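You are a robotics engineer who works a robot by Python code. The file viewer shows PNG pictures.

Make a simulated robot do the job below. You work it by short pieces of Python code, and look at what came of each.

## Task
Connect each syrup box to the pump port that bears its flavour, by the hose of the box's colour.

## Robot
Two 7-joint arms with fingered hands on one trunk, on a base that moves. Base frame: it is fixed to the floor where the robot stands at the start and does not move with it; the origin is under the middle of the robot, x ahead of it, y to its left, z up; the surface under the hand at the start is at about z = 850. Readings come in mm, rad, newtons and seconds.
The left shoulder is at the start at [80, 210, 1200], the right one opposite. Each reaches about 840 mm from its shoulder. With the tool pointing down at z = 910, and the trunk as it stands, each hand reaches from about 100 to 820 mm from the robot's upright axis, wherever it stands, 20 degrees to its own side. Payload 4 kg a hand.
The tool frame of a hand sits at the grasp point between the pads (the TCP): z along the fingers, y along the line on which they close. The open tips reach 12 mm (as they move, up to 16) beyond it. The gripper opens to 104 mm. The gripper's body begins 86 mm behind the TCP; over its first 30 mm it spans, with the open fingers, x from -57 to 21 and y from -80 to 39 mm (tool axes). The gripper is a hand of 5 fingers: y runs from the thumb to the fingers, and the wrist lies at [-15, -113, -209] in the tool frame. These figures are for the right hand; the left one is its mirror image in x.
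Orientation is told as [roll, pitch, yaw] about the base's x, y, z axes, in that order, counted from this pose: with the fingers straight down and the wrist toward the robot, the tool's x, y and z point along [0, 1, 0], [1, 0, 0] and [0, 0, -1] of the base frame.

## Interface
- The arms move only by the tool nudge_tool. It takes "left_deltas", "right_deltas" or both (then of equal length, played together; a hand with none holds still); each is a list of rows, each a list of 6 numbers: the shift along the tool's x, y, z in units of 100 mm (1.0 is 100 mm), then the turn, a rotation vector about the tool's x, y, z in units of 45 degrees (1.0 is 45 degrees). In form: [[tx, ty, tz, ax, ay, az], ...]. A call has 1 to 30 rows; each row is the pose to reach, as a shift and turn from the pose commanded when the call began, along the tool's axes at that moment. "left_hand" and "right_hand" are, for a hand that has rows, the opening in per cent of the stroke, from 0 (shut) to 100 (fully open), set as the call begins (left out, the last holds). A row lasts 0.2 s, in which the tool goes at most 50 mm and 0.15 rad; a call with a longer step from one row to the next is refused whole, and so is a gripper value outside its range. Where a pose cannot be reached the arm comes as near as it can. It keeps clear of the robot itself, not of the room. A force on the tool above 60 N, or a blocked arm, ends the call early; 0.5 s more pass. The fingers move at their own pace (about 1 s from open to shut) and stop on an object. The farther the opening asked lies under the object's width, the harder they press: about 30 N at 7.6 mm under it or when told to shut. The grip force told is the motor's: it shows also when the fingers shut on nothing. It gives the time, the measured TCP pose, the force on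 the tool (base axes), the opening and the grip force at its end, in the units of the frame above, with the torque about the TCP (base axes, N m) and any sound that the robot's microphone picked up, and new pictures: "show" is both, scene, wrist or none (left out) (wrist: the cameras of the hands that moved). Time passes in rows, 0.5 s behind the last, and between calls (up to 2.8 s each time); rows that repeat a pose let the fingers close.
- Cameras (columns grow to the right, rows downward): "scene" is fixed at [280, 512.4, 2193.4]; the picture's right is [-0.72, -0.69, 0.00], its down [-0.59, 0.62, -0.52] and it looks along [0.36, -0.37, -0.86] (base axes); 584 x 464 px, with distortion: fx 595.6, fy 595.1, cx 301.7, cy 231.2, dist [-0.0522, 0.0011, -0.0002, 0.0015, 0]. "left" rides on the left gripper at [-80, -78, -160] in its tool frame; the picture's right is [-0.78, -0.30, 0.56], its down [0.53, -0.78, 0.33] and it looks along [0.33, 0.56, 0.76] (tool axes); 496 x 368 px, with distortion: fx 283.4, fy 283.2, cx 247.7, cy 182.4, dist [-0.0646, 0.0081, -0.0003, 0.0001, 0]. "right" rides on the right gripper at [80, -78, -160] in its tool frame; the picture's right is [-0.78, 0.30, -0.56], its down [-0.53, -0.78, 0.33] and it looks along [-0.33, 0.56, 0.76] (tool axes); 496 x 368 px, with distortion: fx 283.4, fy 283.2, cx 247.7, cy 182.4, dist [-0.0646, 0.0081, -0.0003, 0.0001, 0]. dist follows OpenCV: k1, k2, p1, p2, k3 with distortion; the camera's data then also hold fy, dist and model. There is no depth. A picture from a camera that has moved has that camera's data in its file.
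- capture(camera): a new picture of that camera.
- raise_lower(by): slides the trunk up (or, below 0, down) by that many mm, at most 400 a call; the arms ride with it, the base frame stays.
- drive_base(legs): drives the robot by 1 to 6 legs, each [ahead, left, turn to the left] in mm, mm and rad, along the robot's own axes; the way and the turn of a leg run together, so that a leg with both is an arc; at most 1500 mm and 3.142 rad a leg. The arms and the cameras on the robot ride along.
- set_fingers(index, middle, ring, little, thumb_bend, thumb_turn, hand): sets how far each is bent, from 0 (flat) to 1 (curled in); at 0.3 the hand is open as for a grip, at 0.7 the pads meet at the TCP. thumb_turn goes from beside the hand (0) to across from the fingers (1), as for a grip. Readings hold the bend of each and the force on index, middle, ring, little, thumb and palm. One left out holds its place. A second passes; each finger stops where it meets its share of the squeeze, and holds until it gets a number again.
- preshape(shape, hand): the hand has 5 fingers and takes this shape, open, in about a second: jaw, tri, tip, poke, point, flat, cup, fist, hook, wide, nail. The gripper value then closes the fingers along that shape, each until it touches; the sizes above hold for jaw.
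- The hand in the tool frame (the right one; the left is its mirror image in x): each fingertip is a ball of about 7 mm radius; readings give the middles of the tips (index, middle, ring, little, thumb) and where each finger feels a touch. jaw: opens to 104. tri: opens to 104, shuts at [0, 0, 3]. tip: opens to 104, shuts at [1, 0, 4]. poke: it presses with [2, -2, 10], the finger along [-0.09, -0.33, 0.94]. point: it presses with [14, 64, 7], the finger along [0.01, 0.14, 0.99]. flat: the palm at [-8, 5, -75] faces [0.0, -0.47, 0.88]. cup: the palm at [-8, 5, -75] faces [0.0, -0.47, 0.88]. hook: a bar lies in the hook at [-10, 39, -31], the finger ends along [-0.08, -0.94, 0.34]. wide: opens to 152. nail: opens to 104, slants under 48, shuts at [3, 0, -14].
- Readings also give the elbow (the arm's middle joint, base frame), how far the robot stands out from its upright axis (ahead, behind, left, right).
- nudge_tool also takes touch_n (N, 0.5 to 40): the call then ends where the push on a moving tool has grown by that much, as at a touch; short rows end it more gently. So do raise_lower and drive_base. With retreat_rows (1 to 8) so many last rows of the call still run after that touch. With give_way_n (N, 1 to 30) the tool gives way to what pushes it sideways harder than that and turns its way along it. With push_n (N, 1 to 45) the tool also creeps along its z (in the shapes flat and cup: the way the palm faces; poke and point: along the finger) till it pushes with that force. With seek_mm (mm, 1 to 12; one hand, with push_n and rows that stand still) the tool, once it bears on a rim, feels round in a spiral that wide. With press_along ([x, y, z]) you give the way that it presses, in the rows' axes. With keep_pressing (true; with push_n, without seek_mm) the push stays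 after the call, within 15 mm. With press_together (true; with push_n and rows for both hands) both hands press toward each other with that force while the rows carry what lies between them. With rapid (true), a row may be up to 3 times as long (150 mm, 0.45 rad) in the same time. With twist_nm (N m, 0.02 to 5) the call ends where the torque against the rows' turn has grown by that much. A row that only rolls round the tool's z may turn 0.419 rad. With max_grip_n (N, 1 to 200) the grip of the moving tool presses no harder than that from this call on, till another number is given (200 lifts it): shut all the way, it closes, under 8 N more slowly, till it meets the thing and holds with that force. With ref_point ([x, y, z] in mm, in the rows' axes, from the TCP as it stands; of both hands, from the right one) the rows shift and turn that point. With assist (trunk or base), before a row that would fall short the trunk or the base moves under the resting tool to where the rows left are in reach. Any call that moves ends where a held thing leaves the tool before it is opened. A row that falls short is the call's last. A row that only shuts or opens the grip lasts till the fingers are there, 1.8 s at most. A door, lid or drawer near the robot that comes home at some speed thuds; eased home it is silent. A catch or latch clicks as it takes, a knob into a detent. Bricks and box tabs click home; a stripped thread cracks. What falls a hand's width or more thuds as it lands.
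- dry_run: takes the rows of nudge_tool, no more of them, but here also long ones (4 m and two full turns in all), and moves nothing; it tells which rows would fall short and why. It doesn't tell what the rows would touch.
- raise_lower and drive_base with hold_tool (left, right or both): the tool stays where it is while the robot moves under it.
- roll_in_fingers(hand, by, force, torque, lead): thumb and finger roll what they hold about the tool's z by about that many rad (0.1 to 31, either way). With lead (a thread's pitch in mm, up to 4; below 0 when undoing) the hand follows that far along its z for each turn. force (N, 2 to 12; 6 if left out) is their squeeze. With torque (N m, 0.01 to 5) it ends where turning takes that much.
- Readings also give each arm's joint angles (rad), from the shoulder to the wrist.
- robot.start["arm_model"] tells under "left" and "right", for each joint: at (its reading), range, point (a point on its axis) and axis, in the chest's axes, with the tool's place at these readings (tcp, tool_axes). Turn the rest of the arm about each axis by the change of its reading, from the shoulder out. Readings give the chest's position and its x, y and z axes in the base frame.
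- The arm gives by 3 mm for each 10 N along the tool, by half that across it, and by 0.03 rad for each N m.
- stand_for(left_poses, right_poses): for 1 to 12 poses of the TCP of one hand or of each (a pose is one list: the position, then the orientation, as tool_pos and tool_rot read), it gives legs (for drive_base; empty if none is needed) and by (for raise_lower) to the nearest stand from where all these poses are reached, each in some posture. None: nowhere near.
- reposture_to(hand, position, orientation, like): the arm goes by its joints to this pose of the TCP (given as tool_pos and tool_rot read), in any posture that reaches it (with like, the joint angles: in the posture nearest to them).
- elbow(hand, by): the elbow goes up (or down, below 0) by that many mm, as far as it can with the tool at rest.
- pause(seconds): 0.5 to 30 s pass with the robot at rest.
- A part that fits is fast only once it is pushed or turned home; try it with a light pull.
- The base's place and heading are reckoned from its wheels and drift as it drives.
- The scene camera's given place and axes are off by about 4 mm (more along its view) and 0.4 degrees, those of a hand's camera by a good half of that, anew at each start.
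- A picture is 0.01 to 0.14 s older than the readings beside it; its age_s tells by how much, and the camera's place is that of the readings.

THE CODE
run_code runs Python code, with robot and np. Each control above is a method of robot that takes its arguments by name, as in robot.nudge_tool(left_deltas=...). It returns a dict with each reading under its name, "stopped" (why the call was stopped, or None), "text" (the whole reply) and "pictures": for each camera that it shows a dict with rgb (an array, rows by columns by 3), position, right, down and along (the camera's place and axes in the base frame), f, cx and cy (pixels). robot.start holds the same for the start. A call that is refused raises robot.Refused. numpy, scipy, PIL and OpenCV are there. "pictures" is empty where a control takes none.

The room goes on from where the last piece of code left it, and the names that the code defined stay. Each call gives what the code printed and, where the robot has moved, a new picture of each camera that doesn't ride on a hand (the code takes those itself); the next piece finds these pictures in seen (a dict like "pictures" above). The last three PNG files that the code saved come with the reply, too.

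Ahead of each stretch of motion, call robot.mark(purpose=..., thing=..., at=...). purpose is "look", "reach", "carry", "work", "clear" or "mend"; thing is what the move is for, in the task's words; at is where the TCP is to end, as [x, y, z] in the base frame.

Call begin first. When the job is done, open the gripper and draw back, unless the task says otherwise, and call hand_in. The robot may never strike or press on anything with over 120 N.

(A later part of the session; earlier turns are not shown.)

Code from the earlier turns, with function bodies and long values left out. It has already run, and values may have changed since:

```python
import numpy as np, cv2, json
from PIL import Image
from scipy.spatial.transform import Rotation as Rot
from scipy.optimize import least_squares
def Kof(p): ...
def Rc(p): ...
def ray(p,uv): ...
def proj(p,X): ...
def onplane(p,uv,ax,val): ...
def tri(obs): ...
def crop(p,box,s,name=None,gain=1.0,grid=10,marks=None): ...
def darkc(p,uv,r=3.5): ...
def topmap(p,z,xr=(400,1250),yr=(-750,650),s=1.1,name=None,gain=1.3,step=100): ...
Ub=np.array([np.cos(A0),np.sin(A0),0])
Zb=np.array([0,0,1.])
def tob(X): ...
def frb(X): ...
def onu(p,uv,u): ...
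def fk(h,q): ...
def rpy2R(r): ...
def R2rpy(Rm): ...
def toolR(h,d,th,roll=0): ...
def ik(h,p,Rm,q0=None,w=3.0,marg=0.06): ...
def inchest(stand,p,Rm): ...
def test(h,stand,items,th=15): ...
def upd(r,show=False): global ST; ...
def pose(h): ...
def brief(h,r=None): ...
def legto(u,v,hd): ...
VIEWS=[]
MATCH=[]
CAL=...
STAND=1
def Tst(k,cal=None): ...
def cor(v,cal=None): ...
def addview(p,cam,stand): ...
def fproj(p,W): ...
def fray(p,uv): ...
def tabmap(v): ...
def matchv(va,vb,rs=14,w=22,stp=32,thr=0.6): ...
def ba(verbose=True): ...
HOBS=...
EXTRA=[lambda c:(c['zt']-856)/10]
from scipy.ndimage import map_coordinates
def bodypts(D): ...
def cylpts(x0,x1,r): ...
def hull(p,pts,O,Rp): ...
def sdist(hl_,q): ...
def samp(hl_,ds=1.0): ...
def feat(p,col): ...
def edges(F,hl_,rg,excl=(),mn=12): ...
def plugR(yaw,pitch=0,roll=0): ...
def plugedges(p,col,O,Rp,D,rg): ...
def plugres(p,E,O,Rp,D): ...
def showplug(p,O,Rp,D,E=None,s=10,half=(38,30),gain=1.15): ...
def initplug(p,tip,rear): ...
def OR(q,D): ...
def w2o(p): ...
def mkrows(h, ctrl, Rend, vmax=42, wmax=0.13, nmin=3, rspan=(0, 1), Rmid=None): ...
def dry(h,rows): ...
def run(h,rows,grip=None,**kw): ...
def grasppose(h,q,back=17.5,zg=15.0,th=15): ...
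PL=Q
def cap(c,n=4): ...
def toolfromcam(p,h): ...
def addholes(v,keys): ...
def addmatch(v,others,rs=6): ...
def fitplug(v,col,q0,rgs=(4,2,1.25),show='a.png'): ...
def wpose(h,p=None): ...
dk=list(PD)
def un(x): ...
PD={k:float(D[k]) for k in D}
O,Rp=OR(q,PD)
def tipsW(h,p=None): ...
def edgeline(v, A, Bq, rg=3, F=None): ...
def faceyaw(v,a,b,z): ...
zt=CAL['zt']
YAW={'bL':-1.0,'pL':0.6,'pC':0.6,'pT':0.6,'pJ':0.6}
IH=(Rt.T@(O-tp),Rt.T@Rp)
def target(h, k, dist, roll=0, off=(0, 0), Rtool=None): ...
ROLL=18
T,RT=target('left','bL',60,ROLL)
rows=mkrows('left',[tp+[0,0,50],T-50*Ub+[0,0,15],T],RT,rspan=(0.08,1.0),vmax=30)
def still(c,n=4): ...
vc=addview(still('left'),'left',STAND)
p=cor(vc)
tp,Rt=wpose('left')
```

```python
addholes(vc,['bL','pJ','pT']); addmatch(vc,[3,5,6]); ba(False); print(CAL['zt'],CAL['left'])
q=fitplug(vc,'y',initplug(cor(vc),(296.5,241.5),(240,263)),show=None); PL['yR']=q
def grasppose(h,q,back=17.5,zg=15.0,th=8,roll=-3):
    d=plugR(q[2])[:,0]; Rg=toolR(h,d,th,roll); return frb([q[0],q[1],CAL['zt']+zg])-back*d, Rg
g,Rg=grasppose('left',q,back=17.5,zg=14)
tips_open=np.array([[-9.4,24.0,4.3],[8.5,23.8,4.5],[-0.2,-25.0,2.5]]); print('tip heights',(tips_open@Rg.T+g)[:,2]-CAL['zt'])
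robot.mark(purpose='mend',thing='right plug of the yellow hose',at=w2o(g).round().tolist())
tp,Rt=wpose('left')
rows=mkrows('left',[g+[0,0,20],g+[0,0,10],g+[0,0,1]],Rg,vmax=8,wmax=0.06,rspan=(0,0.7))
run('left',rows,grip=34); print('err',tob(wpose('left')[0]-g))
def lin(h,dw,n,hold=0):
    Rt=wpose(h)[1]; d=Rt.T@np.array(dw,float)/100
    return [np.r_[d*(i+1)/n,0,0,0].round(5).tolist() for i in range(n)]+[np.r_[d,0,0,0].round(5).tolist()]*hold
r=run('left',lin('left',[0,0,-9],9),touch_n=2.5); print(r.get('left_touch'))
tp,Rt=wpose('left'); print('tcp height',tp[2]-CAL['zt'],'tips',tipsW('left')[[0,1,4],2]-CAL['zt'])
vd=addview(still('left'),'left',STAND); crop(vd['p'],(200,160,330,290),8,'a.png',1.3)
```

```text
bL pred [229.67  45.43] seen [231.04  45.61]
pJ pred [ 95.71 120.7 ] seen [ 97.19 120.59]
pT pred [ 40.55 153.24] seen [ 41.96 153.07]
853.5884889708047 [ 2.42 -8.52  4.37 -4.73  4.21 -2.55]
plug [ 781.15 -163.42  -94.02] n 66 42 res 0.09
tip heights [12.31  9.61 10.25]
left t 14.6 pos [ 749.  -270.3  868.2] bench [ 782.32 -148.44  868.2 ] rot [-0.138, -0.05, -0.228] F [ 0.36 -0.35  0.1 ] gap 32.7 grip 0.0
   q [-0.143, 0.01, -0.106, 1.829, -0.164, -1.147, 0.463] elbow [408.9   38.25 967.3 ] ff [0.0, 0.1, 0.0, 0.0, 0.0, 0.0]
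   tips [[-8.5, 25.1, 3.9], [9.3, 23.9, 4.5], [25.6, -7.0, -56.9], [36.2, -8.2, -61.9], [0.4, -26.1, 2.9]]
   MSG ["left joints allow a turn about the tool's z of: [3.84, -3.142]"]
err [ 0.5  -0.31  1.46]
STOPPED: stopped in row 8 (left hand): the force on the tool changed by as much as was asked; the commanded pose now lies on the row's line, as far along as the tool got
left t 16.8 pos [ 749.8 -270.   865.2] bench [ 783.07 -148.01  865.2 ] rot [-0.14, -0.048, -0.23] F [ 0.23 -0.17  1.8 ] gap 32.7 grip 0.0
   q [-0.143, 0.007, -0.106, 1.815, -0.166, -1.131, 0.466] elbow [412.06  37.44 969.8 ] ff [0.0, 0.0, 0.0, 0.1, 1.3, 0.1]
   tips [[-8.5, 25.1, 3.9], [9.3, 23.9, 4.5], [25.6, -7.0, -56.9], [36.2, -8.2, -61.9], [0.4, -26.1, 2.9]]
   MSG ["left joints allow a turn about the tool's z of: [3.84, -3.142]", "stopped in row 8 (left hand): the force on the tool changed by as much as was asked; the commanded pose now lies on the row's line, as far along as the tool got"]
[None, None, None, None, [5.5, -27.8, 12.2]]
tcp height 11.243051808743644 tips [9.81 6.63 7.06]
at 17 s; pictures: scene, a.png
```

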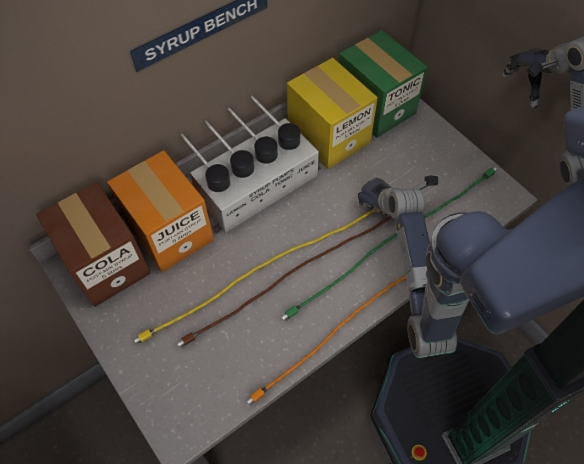

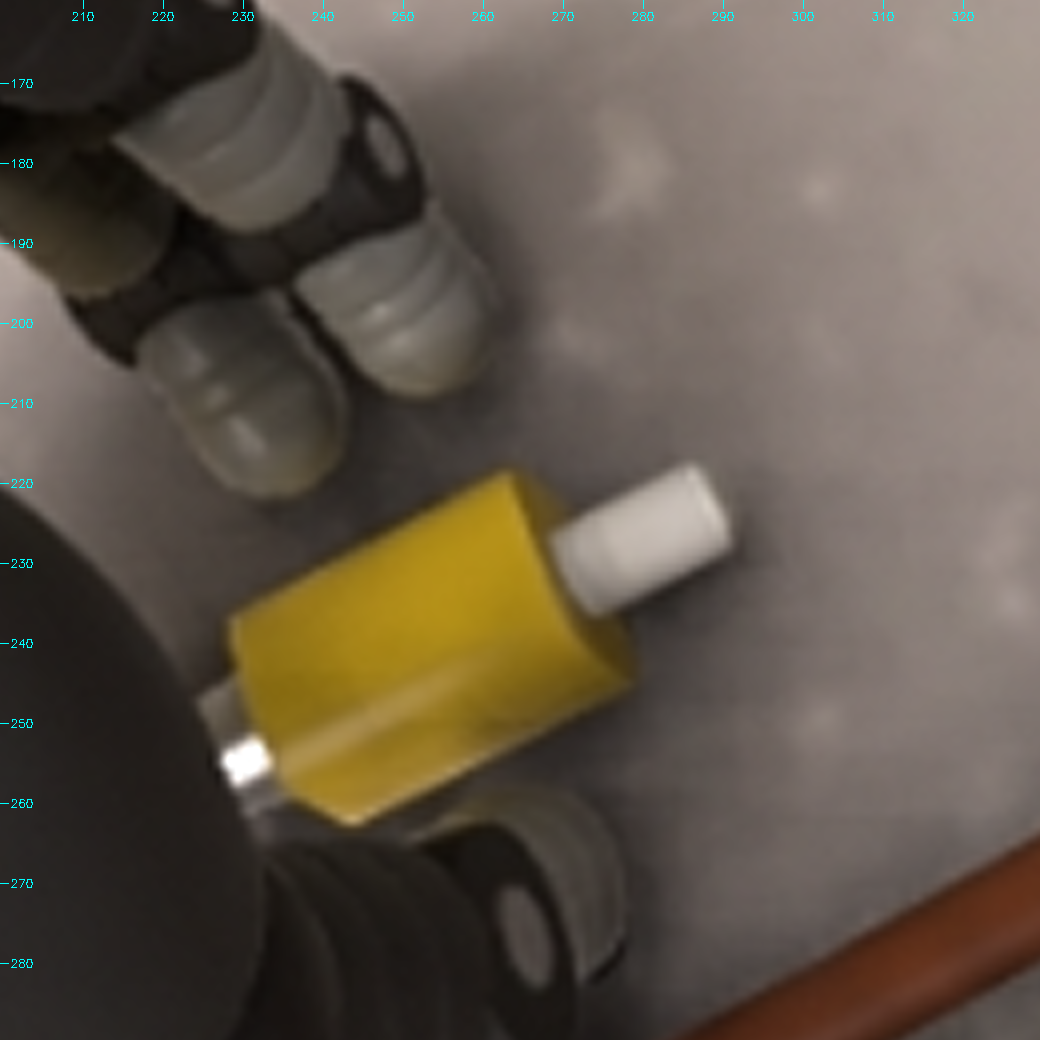

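```python
from scipy.sparse import lil_matrix
CAL['dv']={}
def cor(v,cal=None):
    cal=cal or CAL; p=dict(v['p']); c=cal[v['cam']]; Rr=v['R']
    pos=np.array(p['position'])+Rr@c[:3]; Rr=Rr@Rot.from_rotvec(c[3:]/1000).as_matrix()
    if v['cam']!='scene':
        d=cal['dv'].get(v['i'])
        if d is not None: pos=pos+d[:3]; Rr=Rot.from_rotvec(d[3:]/1000).as_matrix()@Rr
        Rz,t=Tst(v['stand'],cal); pos=Rz@pos+t; Rr=Rz@Rr
    p['position']=pos;p['right'],p['down'],p['along']=Rr.T; return p
def ba(verbose=True,free=None):
    ks=[k for k in sorted(CAL['drift']) if k>0]; hk=list(CAL['H'])
    used=sorted({o[0] for o in HOBS}|{m[0] for m in MATCH}|{m[1] for m in MATCH}); vi=[i for i in used if VIEWS[i]['cam']!='scene']
    def unpack(x):
        c={'scene':x[0:6],'left':x[6:12],'right':x[12:18],'zt':x[18],'drift':{0:np.zeros(3)},'dv':{},'H':{}}; n=19
        for k in ks: c['drift'][k]=x[n:n+3];n+=3
        for k in hk: c['H'][k]=x[n:n+3];n+=3
        for i in vi: c['dv'][i]=x[n:n+6];n+=6
        return c
    x0=np.r_[CAL['scene'],CAL['left'],CAL['right'],CAL['zt'],np.concatenate([CAL['drift'][k] for k in ks]),np.concatenate([CAL['H'][k] for k in hk]),np.concatenate([CAL['dv'].get(i,np.zeros(6)) for i in vi])]
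    def res(x,parts=False):
        c=unpack(x); ps={i:cor(VIEWS[i],c) for i in used}; out=[];rm=[];rh=[]
        def hit(p,n):
            d=n@np.array([p['right'],p['down'],p['along']]); return (p['position']+d*((c['zt']-p['position'][2])/d[:,2])[:,None])[:,:2]
        for ia,ib,na,nb in MATCH:
            e=hit(ps[ia],na)-hit(ps[ib],nb); rm.append(e)
            sg=0.5 if 'scene' in (VIEWS[ia]['cam'],VIEWS[ib]['cam']) else 0.2
            out.append(e.ravel()/sg/max(1,np.sqrt(len(e)/15)))
        for iv,k,uv in HOBS:
            e=fproj(ps[iv],c['H'][k])-uv; rh.append(e); out.append(e/0.2)
        out+= [c['scene']/[3,3,6,5,5,5],c['left']/[2,2,2.5,3,3,3],c['right']/[2,2,2.5,3,3,3]]
        for k in ks: out.append((c['drift'][k]-c['drift'][k-1])/[8,8,12])
        for i in vi: out.append(c['dv'][i]/[.7,.7,.7,1.8,1.8,1.8])
        zs=np.array([c['H'][k][2] for k in hk]); out.append((zs[:4]-zs[:4].mean())/0.5); out.append((zs[4:]-zs[4:].mean())/0.2)
        pp=np.array([c['H'][k] for k in hk[4:]]); out.append((pp[0]-2*pp[1]+pp[2])/0.2); out.append((pp[1]-2*pp[2]+pp[3])/0.2)
        for f in EXTRA: out.append(np.atleast_1d(f(c)))
        return (rm,rh) if parts else np.concatenate(out)
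    x=x0.copy()
    for it in range(4):
        r0=res(x); J=np.empty((len(r0),len(x)))
        if it<2:
            for j in range(len(x)):
                y=x.copy();y[j]+=1e-3;J[:,j]=(res(y)-r0)/1e-3
            J0=J
        for k in range(3):
            rr=r0 if k==0 else r0+J0@dx
            w=1/np.sqrt(1+(rr/2.5)**2); Jw=J0*w[:,None]; dx=-np.linalg.solve(Jw.T@J0+1e-9*np.eye(len(x)),Jw.T@r0)
        x=x+dx
    CAL.update(unpack(x))
    if verbose:
        rm,rh=res(x,True)
        print('match',[(m[0],m[1],len(e),round(float(np.median(np.linalg.norm(e,axis=1))),2)) for m,e in zip(MATCH,rm)][-8:])
        print('holes',[(o[0],o[1],round(float(np.linalg.norm(e)),2)) for o,e in zip(HOBS,rh)][-8:])
        for k in ['scene','left','right','zt']: print(k,CAL[k])
        print('drift',CAL['drift'][ks[-1]],'dv',{i:CAL['dv'][i].round(1).tolist() for i in vi[-5:]}); print({k:tob(v).round(1).tolist() for k,v in CAL['H'].items()})
EXTRA=[lambda c:(c['zt']-851)/0.8]
addholes(vd,['bL']); addmatch(vd,[5,6,8],rs=8); ba()
q=fitplug(vd,'y',q); PL['yR']=q
tp,Rt=wpose('left'); O,Rp=OR(q,PD); print('tips in plug frame',(tipsW('left')[[0,1,4]]-O)@Rp, 'tcp',(tp-O)@Rp, 'reading',(Tst(1)[0]@pose('left')[0]+Tst(1)[1]-O)@Rp)
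p=cor(vd); o=crop(p,(205,180,305,290),10,gain=1.5)
for X in tipsW('left')[[0,1,4]]:
    uv=fproj(p,X); cv2.circle(o,tuple(((uv-[205,180])*10+4.5).astype(int).tolist()),int(10*7*p['f']/((X-p['position'])@p['along'])),(255,0,255),1)
Image.fromarray(o).save('b.png')
```

```text
bL pred [207.53  35.27] seen [207.07  35.05]
match [(3, 6, 16, 0.12), (5, 6, 31, 0.11), (3, 8, 17, 0.12), (5, 8, 31, 0.11), (6, 8, 31, 0.11), (5, 9, 23, 0.08), (6, 9, 27, 0.06), (8, 9, 26, 0.09)]
holes [(5, 'pJ', 0.06), (5, 'pT', 0.05), (6, 'bL', 0.03), (6, 'pJ', 0.05), (8, 'bL', 0.06), (8, 'pJ', 0.03), (8, 'pT', 0.06), (9, 'bL', 0.02)]
scene [-0.8  -1.74 -1.79 -0.89 -1.15 -6.79]
left [ 0.07 -0.85  2.79 -2.09  6.33 -0.23]
right [-2.09  1.96  1.29 -2.31 -1.82 -0.16]
zt 851.6163643855075
drift [-2.62 -0.29 -2.23] dv {4: [0.2, 0.0, 0.0, 0.0, 0.9, 0.1], 5: [-0.2, 0.1, -0.2, 0.2, -0.6, -0.4], 6: [-0.1, -0.1, -0.5, 0.2, -1.4, -1.1], 8: [0.0, 0.9, 0.9, -0.2, 0.0, 0.5], 9: [-0.0, -0.5, -0.3, 0.6, 1.1, 0.3]}
{'bC': [972.4, 523.4, 901.5], 'bJ': [957.3, 341.0, 901.4], 'bL': [962.7, -197.4, 901.6], 'bT': [967.6, -382.2, 901.6], 'pL': [958.7, 184.0, 901.7], 'pC': [959.4, 109.2, 901.8], 'pT': [960.1, 34.5, 901.8], 'pJ': [960.8, -40.3, 901.8]}
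Traceback (most recent call last):
  File "code13", line 30, in fitplug
    s=least_squares(lambda q:plugres(p,E,*OR(q,PD),PD),q,loss='cauchy',f_scale=max(0.25,rg/5)); q=s.x
  File "code13", line 30, in <lambda>
    s=least_squares(lambda q:plugres(p,E,*OR(q,PD),PD),q,loss='cauchy',f_scale=max(0.25,rg/5)); q=s.x
                             ~~~~~~~^^^^^^^^^^^^^^^^^^
  File "code11", line 41, in plugres
    return np.r_[sdist(hull(p,bodypts(D),O,Rp),E[0]),sdist(hull(p,cylpts(0,D['pl'],D['pr']),O,Rp),E[1])]
                       ~~~~^^^^^^^^^^^^^^^^^^^
  File "code11", line 15, in hull
    uv=fproj(p,pts@Rp.T+O); return uv[ConvexHull(uv).vertices]
                                      ~~~~~~~~~~^^^^
scipy.spatial._qhull.QhullError: QH6421 qhull internal error (qh_maxsimplex): qh.MAXwidth required for qh_maxsimplex.  Used to estimate determinate

While executing:  | qhull i Qt
Options selected for Qhull 2020.2.r 2020/08/31:
  run-id 1085090832  incidence  Qtriangulate  _pre-merge  _zero-centrum
  _max-width  0  Error-roundoff 8.6e-14  _one-merge 4.3e-13
  _near-inside 2.1e-12  Visible-distance 1.7e-13  U-max-coplanar 1.7e-13
  Width-outside 3.4e-13  _wide-facet 1e-12  _maxoutside 5.1e-13

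A Qhull internal error has occurred.  Please send the input and output to
qhull_bug@qhull.org. If you can duplicate the error with logging ('T4z'), please
include the log file.
at 17 s; pictures: none, as the robot has not moved
```

```python
def fitplug(v,col,q0,rgs=(4,2,1.25),show='a.png'):
    p=cor(v); q=np.array(q0,float)
    for rg in rgs:
        E=plugedges(p,col,*OR(q,PD),PD,rg); qi=q.copy()
        s=least_squares(lambda d:np.r_[plugres(p,E,*OR(qi+d,PD),PD),d*0.03],np.zeros(3),bounds=(-15,15),loss='cauchy',f_scale=max(0.25,rg/5)); q=qi+s.x
    print('plug',q,'n',len(E[0]),len(E[1]),'res',np.median(abs(s.fun)).round(2))
    if show: Image.fromarray(showplug(p,*OR(q,PD),PD,E,s=9,half=(55,45))).save(show)
    return q
pc=[cor(v) for v in VIEWS]
ob=[('yR',3),('yR',6),('yR',8),('yR',9),('gR',4),('gL',1),('bR',5)]
ini=[((470.5,277.3),(429.5,304.5)),((293,218),(226,249)),((296.5,241.5),(240,263)),((289,222),(229,252)),((106.3,299.5),(62.5,292)),((319,131),(355,111.5)),((432,237),(365,267))]
Q=[fitplug(VIEWS[i],k[0],initplug(pc[i],*a),show=None) for (k,i),a in zip(ob,ini)]
x=np.r_[[PD[k] for k in dk],0.0,np.concatenate(Q)]
for rg in (2,1.5,1.25):
    D,Q=un(x); Es=[plugedges(pc[i],k[0],*OR(q,D),D,rg) for (k,i),q in zip(ob,Q)]
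    def f(x):
        D,Q=un(x); return np.concatenate([plugres(pc[i],E,*OR(q,D),D)-x[6] for (k,i),E,q in zip(ob,Es,Q)]+[x[6:7]*10])
    s=least_squares(f,x,loss='soft_l1',f_scale=0.25); x=s.x
D,Q=un(x); print({k:round(float(v),2) for k,v in D.items()},x[6],Q,np.median(abs(s.fun)))
PD={k:float(D[k]) for k in D}; q=Q[3]; PL['yR']=q; PL['bR']=Q[6]
tp,Rt=wpose('left'); O,Rp=OR(q,PD); print('tips in plug frame',(tipsW('left')[[0,1,4]]-O)@Rp, 'tcp',(tp-O)@Rp, 'reading',(Tst(1)[0]@pose('left')[0]+Tst(1)[1]-O)@Rp)
p=cor(vd); o=crop(p,(205,180,305,290),10,gain=1.5)
for X in tipsW('left')[[0,1,4]]:
    uv=fproj(p,X); cv2.circle(o,tuple(((uv-[205,180])*10+4.5).astype(int).tolist()),int(10*7*p['f']/((X-p['position'])@p['along'])),(255,0,255),1)
Image.fromarray(o).save('b.png'); Image.fromarray(showplug(p,O,Rp,PD,Es[3],s=9,half=(55,45))).save('a.png')
```

```text
plug [ 779.29 -166.5   -94.16] n 61 29 res 0.05
plug [ 779.34 -166.32  -93.97] n 102 45 res 0.07
plug [ 774.59 -162.43  -93.97] n 66 42 res 0.09
plug [ 774.58 -161.9   -93.89] n 93 44 res 0.12
plug [ 677.71 -481.55  -89.45] n 55 25 res 0.12
plug [671.58 235.77  89.85] n 47 21 res 0.19
plug [ 731.54 -244.37  -92.62] n 91 41 res 0.26
{'L': 26.78, 'W': 16.98, 'Hh': 17.96, 'r': 4.59, 'pl': 13.78, 'pr': 3.8} -0.015145235446454798 [array([ 779.27, -166.57,  -94.2 ]), array([ 779.35, -166.16,  -93.95]), array([ 774.59, -162.3 ,  -93.81]), array([ 774.58, -161.91,  -93.81]), array([ 677.71, -481.62,  -89.39]), array([671.59, 235.67,  89.88]), array([ 731.56, -244.36,  -92.86])] 0.14464760019307674
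tips in plug frame [[ -3.27  30.57   2.8 ]
 [-20.81  29.66  -0.38]
 [-12.62 -20.49   0.05]] tcp [-12.43   5.44   4.24] reading [-12.48   5.15   4.6 ]
at 17 s; pictures: b.png, a.png
```

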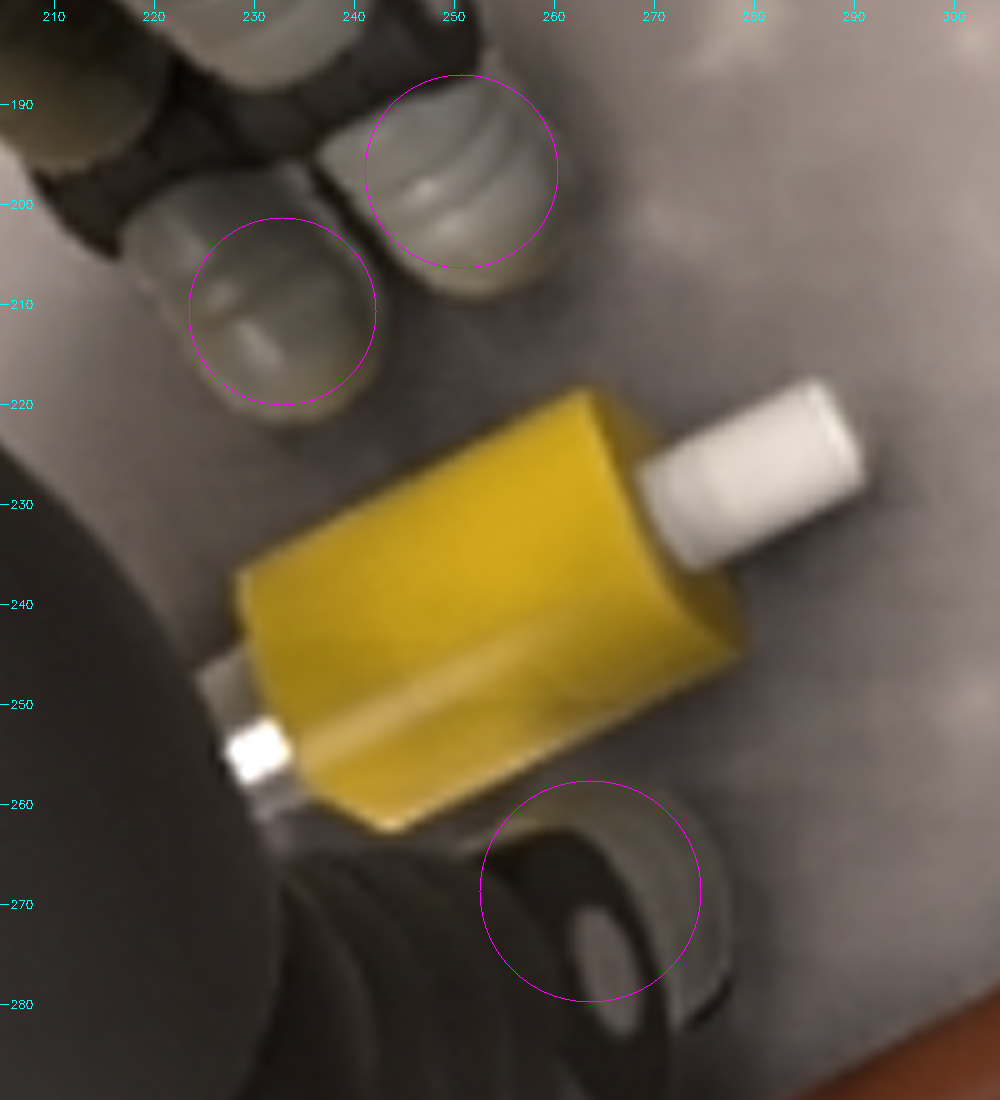

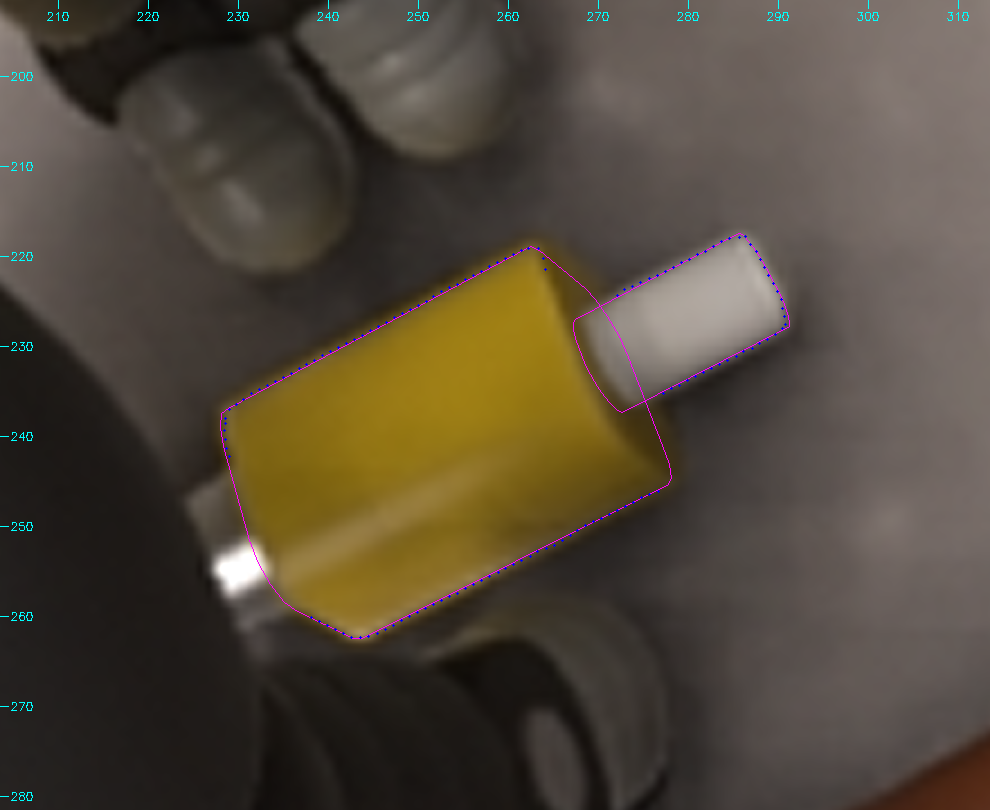

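```python
PD.update(L=27.3,pl=13.4)
q=fitplug(vd,'y',q,show=None)
g,Rg=grasppose('left',q,back=17.0,zg=12.0,th=8,roll=0); g=g+0.7*plugR(q[2])[:,1]
rows=mkrows('left',[g+[0,0,3],g],Rg,vmax=4)
r=run('left',rows); print(r.get('left_touch'),'err',tob(wpose('left')[0]-g))
```

```text
plug [ 774.56 -162.3   -93.85] n 93 42 res 0.14
left t 18.5 pos [ 746.3 -265.2  861.9] bench [ 778.85 -143.83  861.9 ] rot [-0.141, -0.01, -0.22] F [-0.14 -1.03  1.7 ] gap 35.5 grip 0.1
   q [-0.136, 0.014, -0.098, 1.82, -0.145, -1.18, 0.456] elbow [409.67  39.09 970.  ] ff [0.1, 0.7, 0.1, 0.1, 1.3, 0.0]
   tips [[-8.5, 25.1, 3.9], [9.3, 25.0, 2.6], [25.6, -7.0, -56.9], [36.2, -8.2, -61.9], [0.4, -26.1, 2.9]]
   MSG ["left joints allow a turn about the tool's z of: [3.84, -3.142]"]
[None, [12.8, 23.1, 10.7], None, None, [5.3, -28.2, 12.2]] err [ 0.05 -0.34 -1.68]
at 18 s; pictures: scene
```

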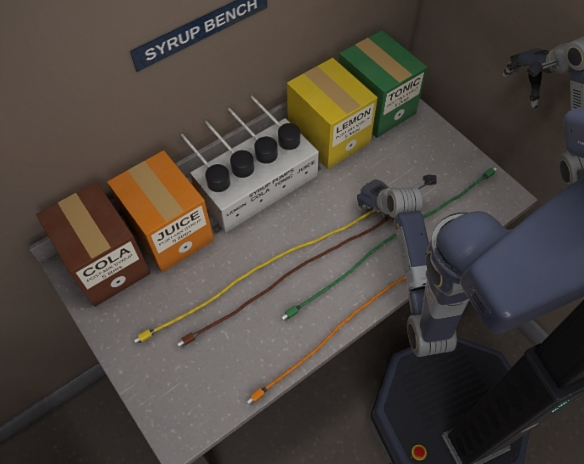

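```python
r=run('left',[[0]*6]*2,grip=0); print(r.get('left_touch'))
ve=addview(still('left'),'left',STAND); crop(ve['p'],(200,160,330,290),8,'b.png',1.3)
```

```text
left t 19.4 pos [ 746.1 -264.7  863.1] bench [ 778.57 -143.37  863.1 ] rot [-0.139, -0.012, -0.22] F [1.18 0.19 3.1 ] gap 13.0 grip 0.1
   q [-0.134, 0.016, -0.098, 1.82, -0.147, -1.18, 0.456] elbow [409.67  39.09 970.  ] ff [1.7, 1.8, 0.0, 0.0, 1.5, 0.0]
   tips [[-8.6, 12.6, 5.4], [9.2, 16.2, 4.0], [25.6, -7.0, -56.9], [36.2, -8.2, -61.9], [0.4, -16.5, 4.3]]
   MSG ["left joints allow a turn about the tool's z of: [3.84, -3.142]"]
[[-8.8, 8.4, 5.1], [12.5, 14.3, 11.6], None, None, [-0.5, -8.7, 3.9]]
at 19 s; pictures: scene, b.png
```

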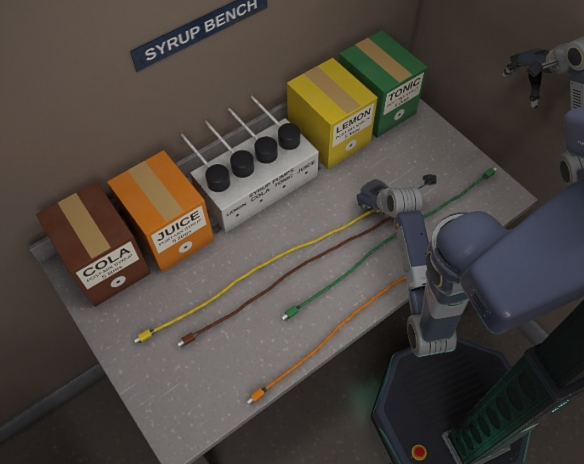

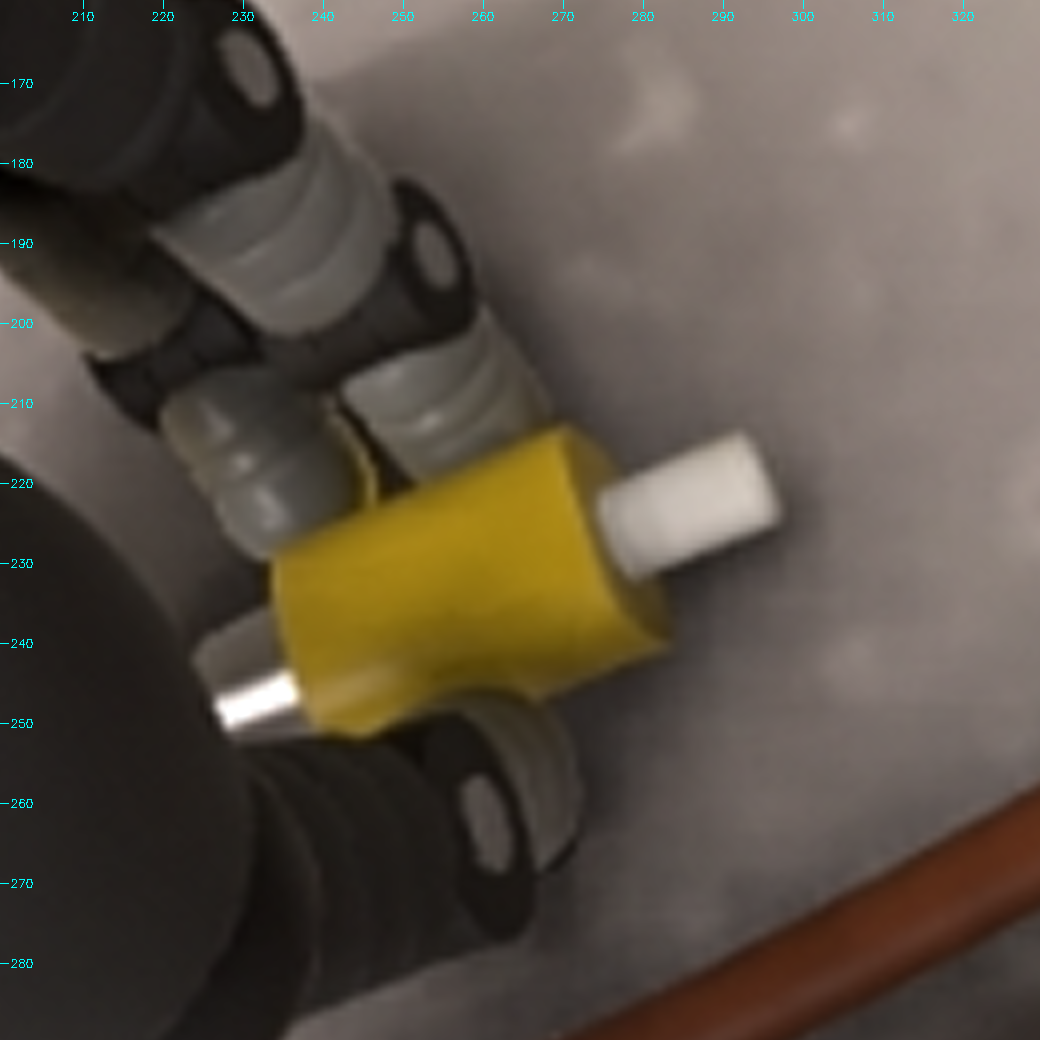

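```python
r=upd(robot.pause(seconds=0.5)); brief('left'); print(r.get('left_touch'), r.get('left_mean force'))
VIEWS.pop()
ve=addview(still('left'),'left',STAND); crop(ve['p'],(200,160,330,290),8,'b.png',1.3)
```

```text
left t 19.9 pos [ 746.2 -264.3  862.6] bench [ 778.61 -142.96  862.6 ] rot [-0.139, -0.01, -0.22] F [0.81 0.03 2.  ] gap 12.9 grip 30.0
   q [-0.134, 0.016, -0.098, 1.82, -0.147, -1.18, 0.456] elbow [409.67  39.09 970.  ] ff [9.8, 8.3, 0.0, 0.0, 17.2, 0.0]
   tips [[-10.1, 12.1, 4.1], [8.0, 13.8, 2.9], [25.4, -7.8, -57.4], [35.7, -8.2, -62.1], [0.3, -14.4, 3.3]]
[[-8.6, 8.6, 4.4], [8.5, 9.2, 3.5], None, None, [-0.6, -9.7, 2.7]] [1.1, -0.07, 2.6]
at 20 s; pictures: scene, b.png
```

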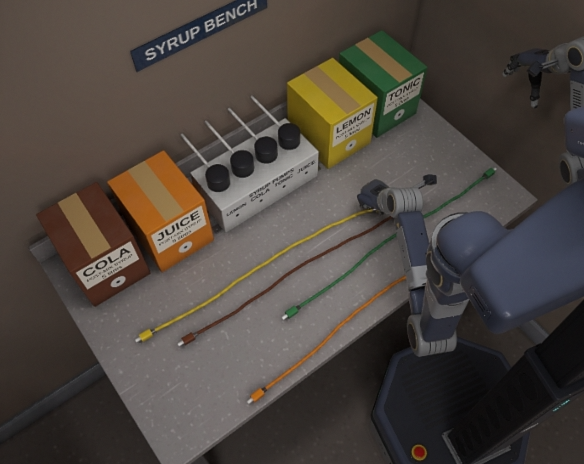

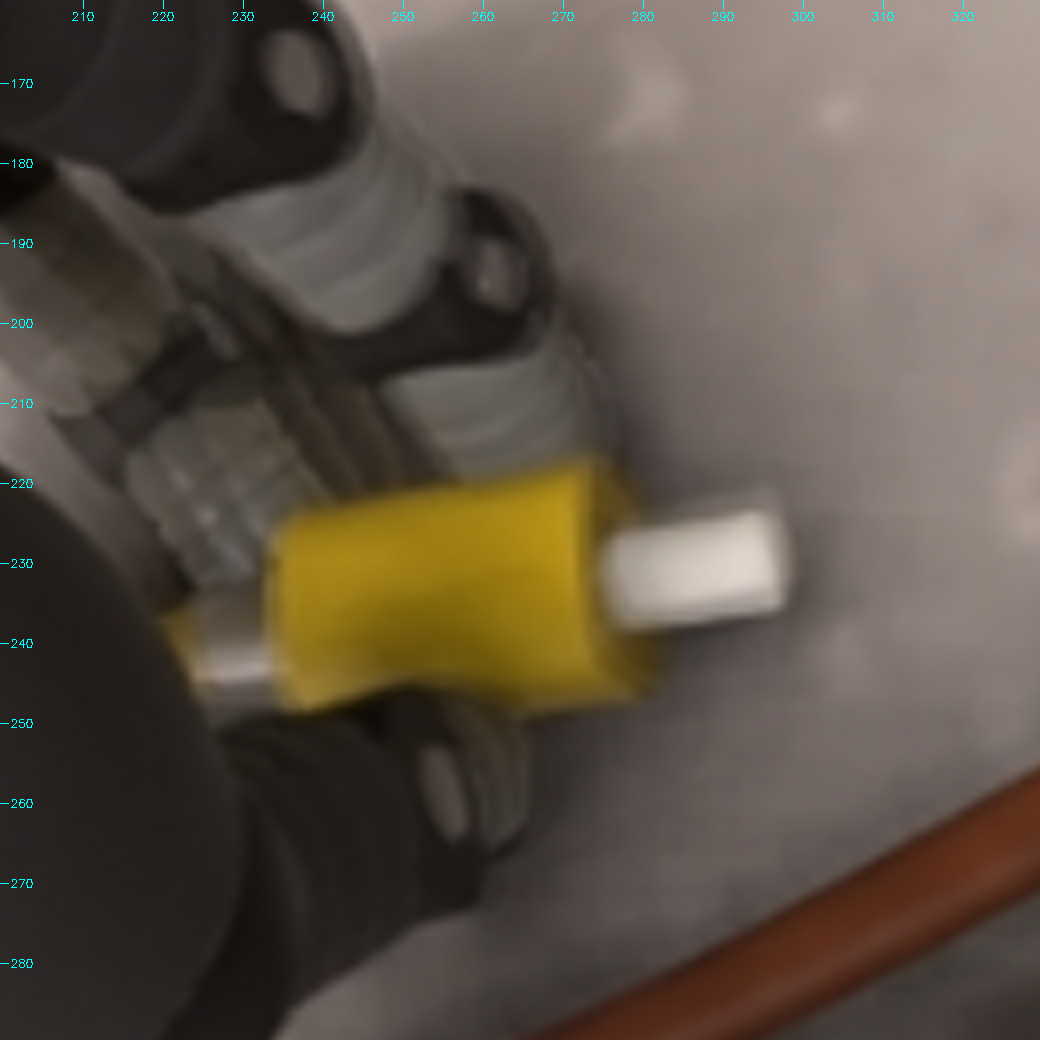

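```python
VIEWS.pop()
ve=addview(still('left'),'left',STAND); crop(ve['p'],(190,150,330,290),8,'b.png',1.3)
r=upd(robot.pause(seconds=0.5)); brief('left'); print(r.get('left_touch'), r.get('left_mean force'))
crop(still('left'),(190,150,330,290),8,'c.png',1.3)
```

```text
left t 21.0 pos [ 745.4 -264.9  863. ] bench [ 777.91 -143.67  863.  ] rot [-0.141, -0.009, -0.222] F [-2.   -1.43  4.5 ] gap 8.6 grip 29.6
   q [-0.134, 0.016, -0.098, 1.82, -0.141, -1.183, 0.454] elbow [409.67  39.09 970.  ] ff [17.9, 13.1, 0.0, 0.0, 29.6, 0.0]
   tips [[-7.4, 11.4, 5.4], [15.8, 12.1, 3.2], [25.2, -6.1, -65.1], [35.7, -5.8, -69.8], [4.0, -13.3, 2.4]]
[[-5.6, 7.7, 3.8], [14.7, 7.6, 2.4], None, None, [3.1, -8.0, 3.5]] [-1.31, -0.32, 3.11]
at 21 s; pictures: scene, b.png, c.png
```

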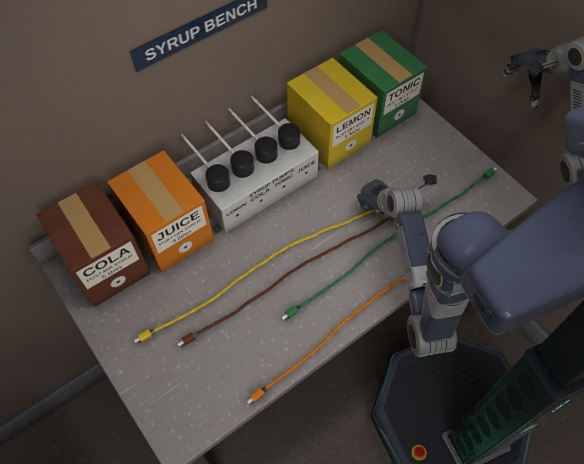

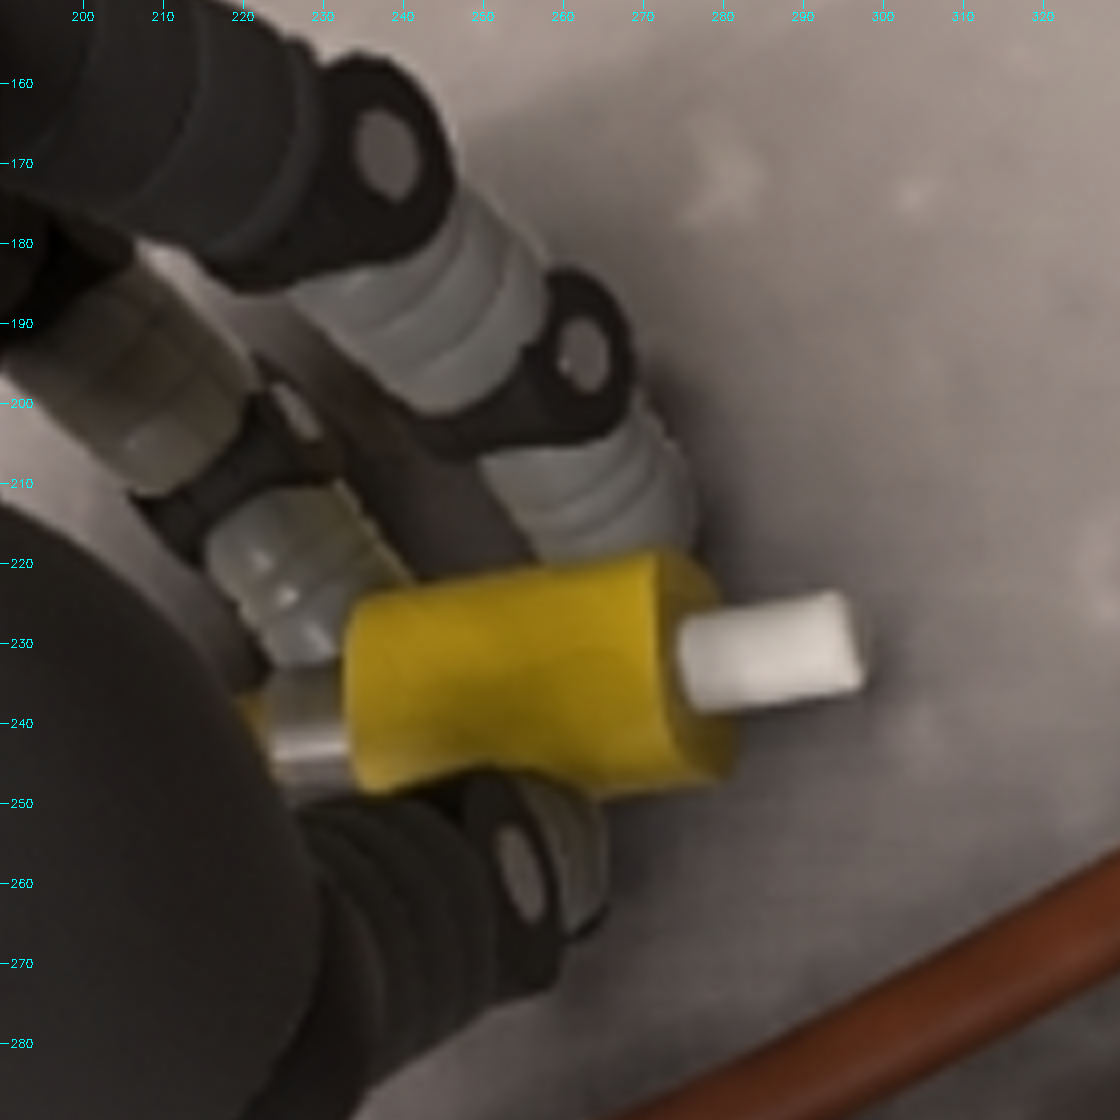

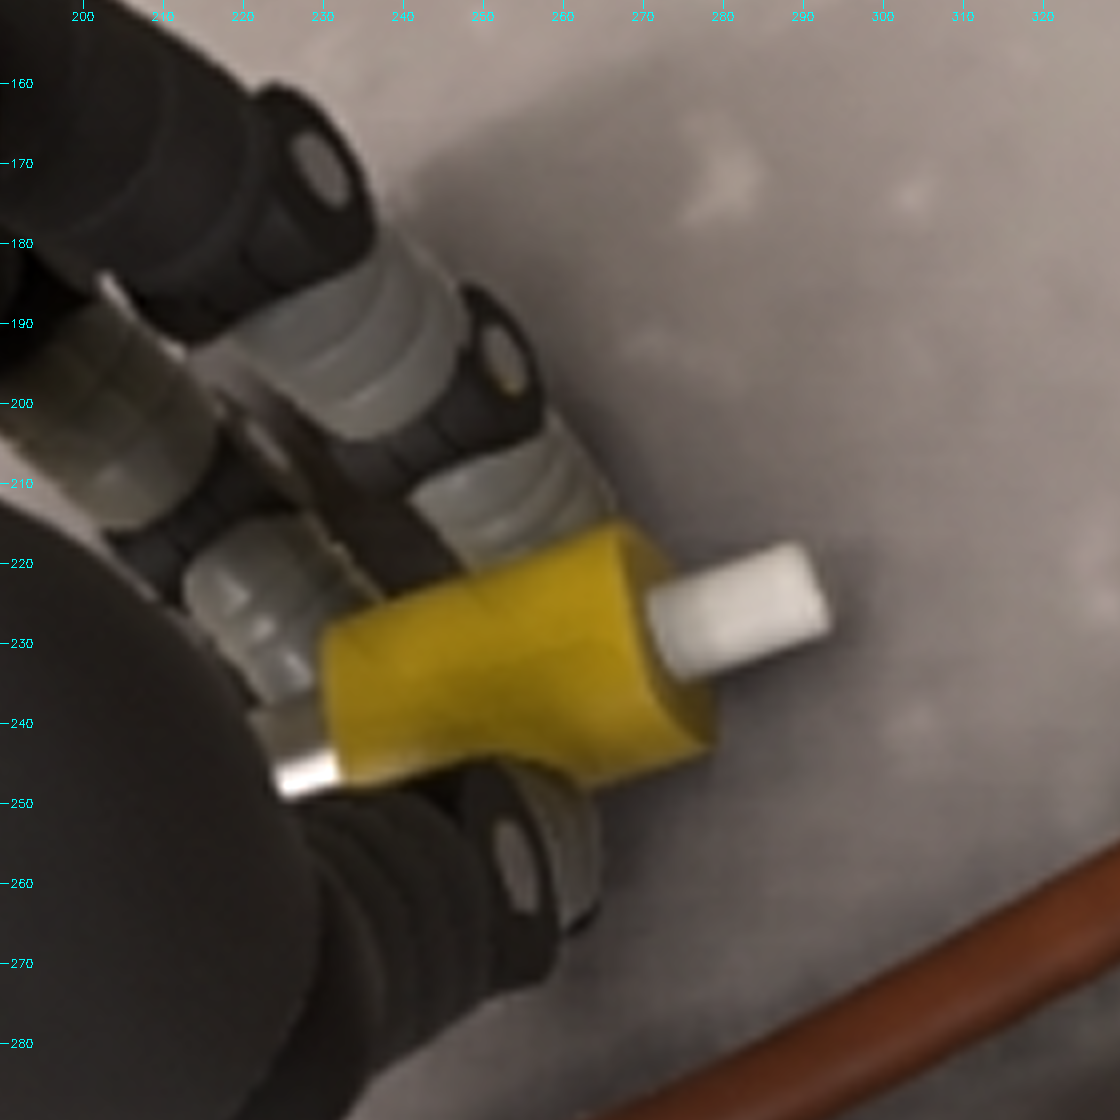

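```python
VIEWS.pop()
a=still('left'); 
r=upd(robot.pause(seconds=1.0)); brief('left'); print(r.get('left_touch'), r.get('left_mean force'))
b=still('left')
Image.fromarray(np.hstack([crop(a,(200,160,310,290),7,gain=1.3),crop(b,(200,160,310,290),7,gain=1.3)])).save('a.png')
```

```text
left t 22.0 pos [ 745.8 -264.5  862.9] bench [ 778.25 -143.22  862.9 ] rot [-0.142, -0.007, -0.223] F [-0.6 -0.7  3.7] gap 8.2 grip 30.4
   q [-0.134, 0.016, -0.098, 1.82, -0.141, -1.182, 0.454] elbow [409.67  39.09 970.  ] ff [17.1, 13.4, 0.0, 0.0, 30.1, 0.0]
   tips [[-7.6, 11.8, 5.5], [16.1, 11.4, 3.3], [24.6, -4.5, -64.9], [36.8, -5.9, -70.1], [4.0, -13.3, 2.4]]
[[-6.9, 7.7, 4.9], [14.7, 7.2, 2.6], None, None, [2.9, -9.0, 2.9]] [-1.38, -0.05, 3.26]
at 22 s; pictures: scene, a.png
```

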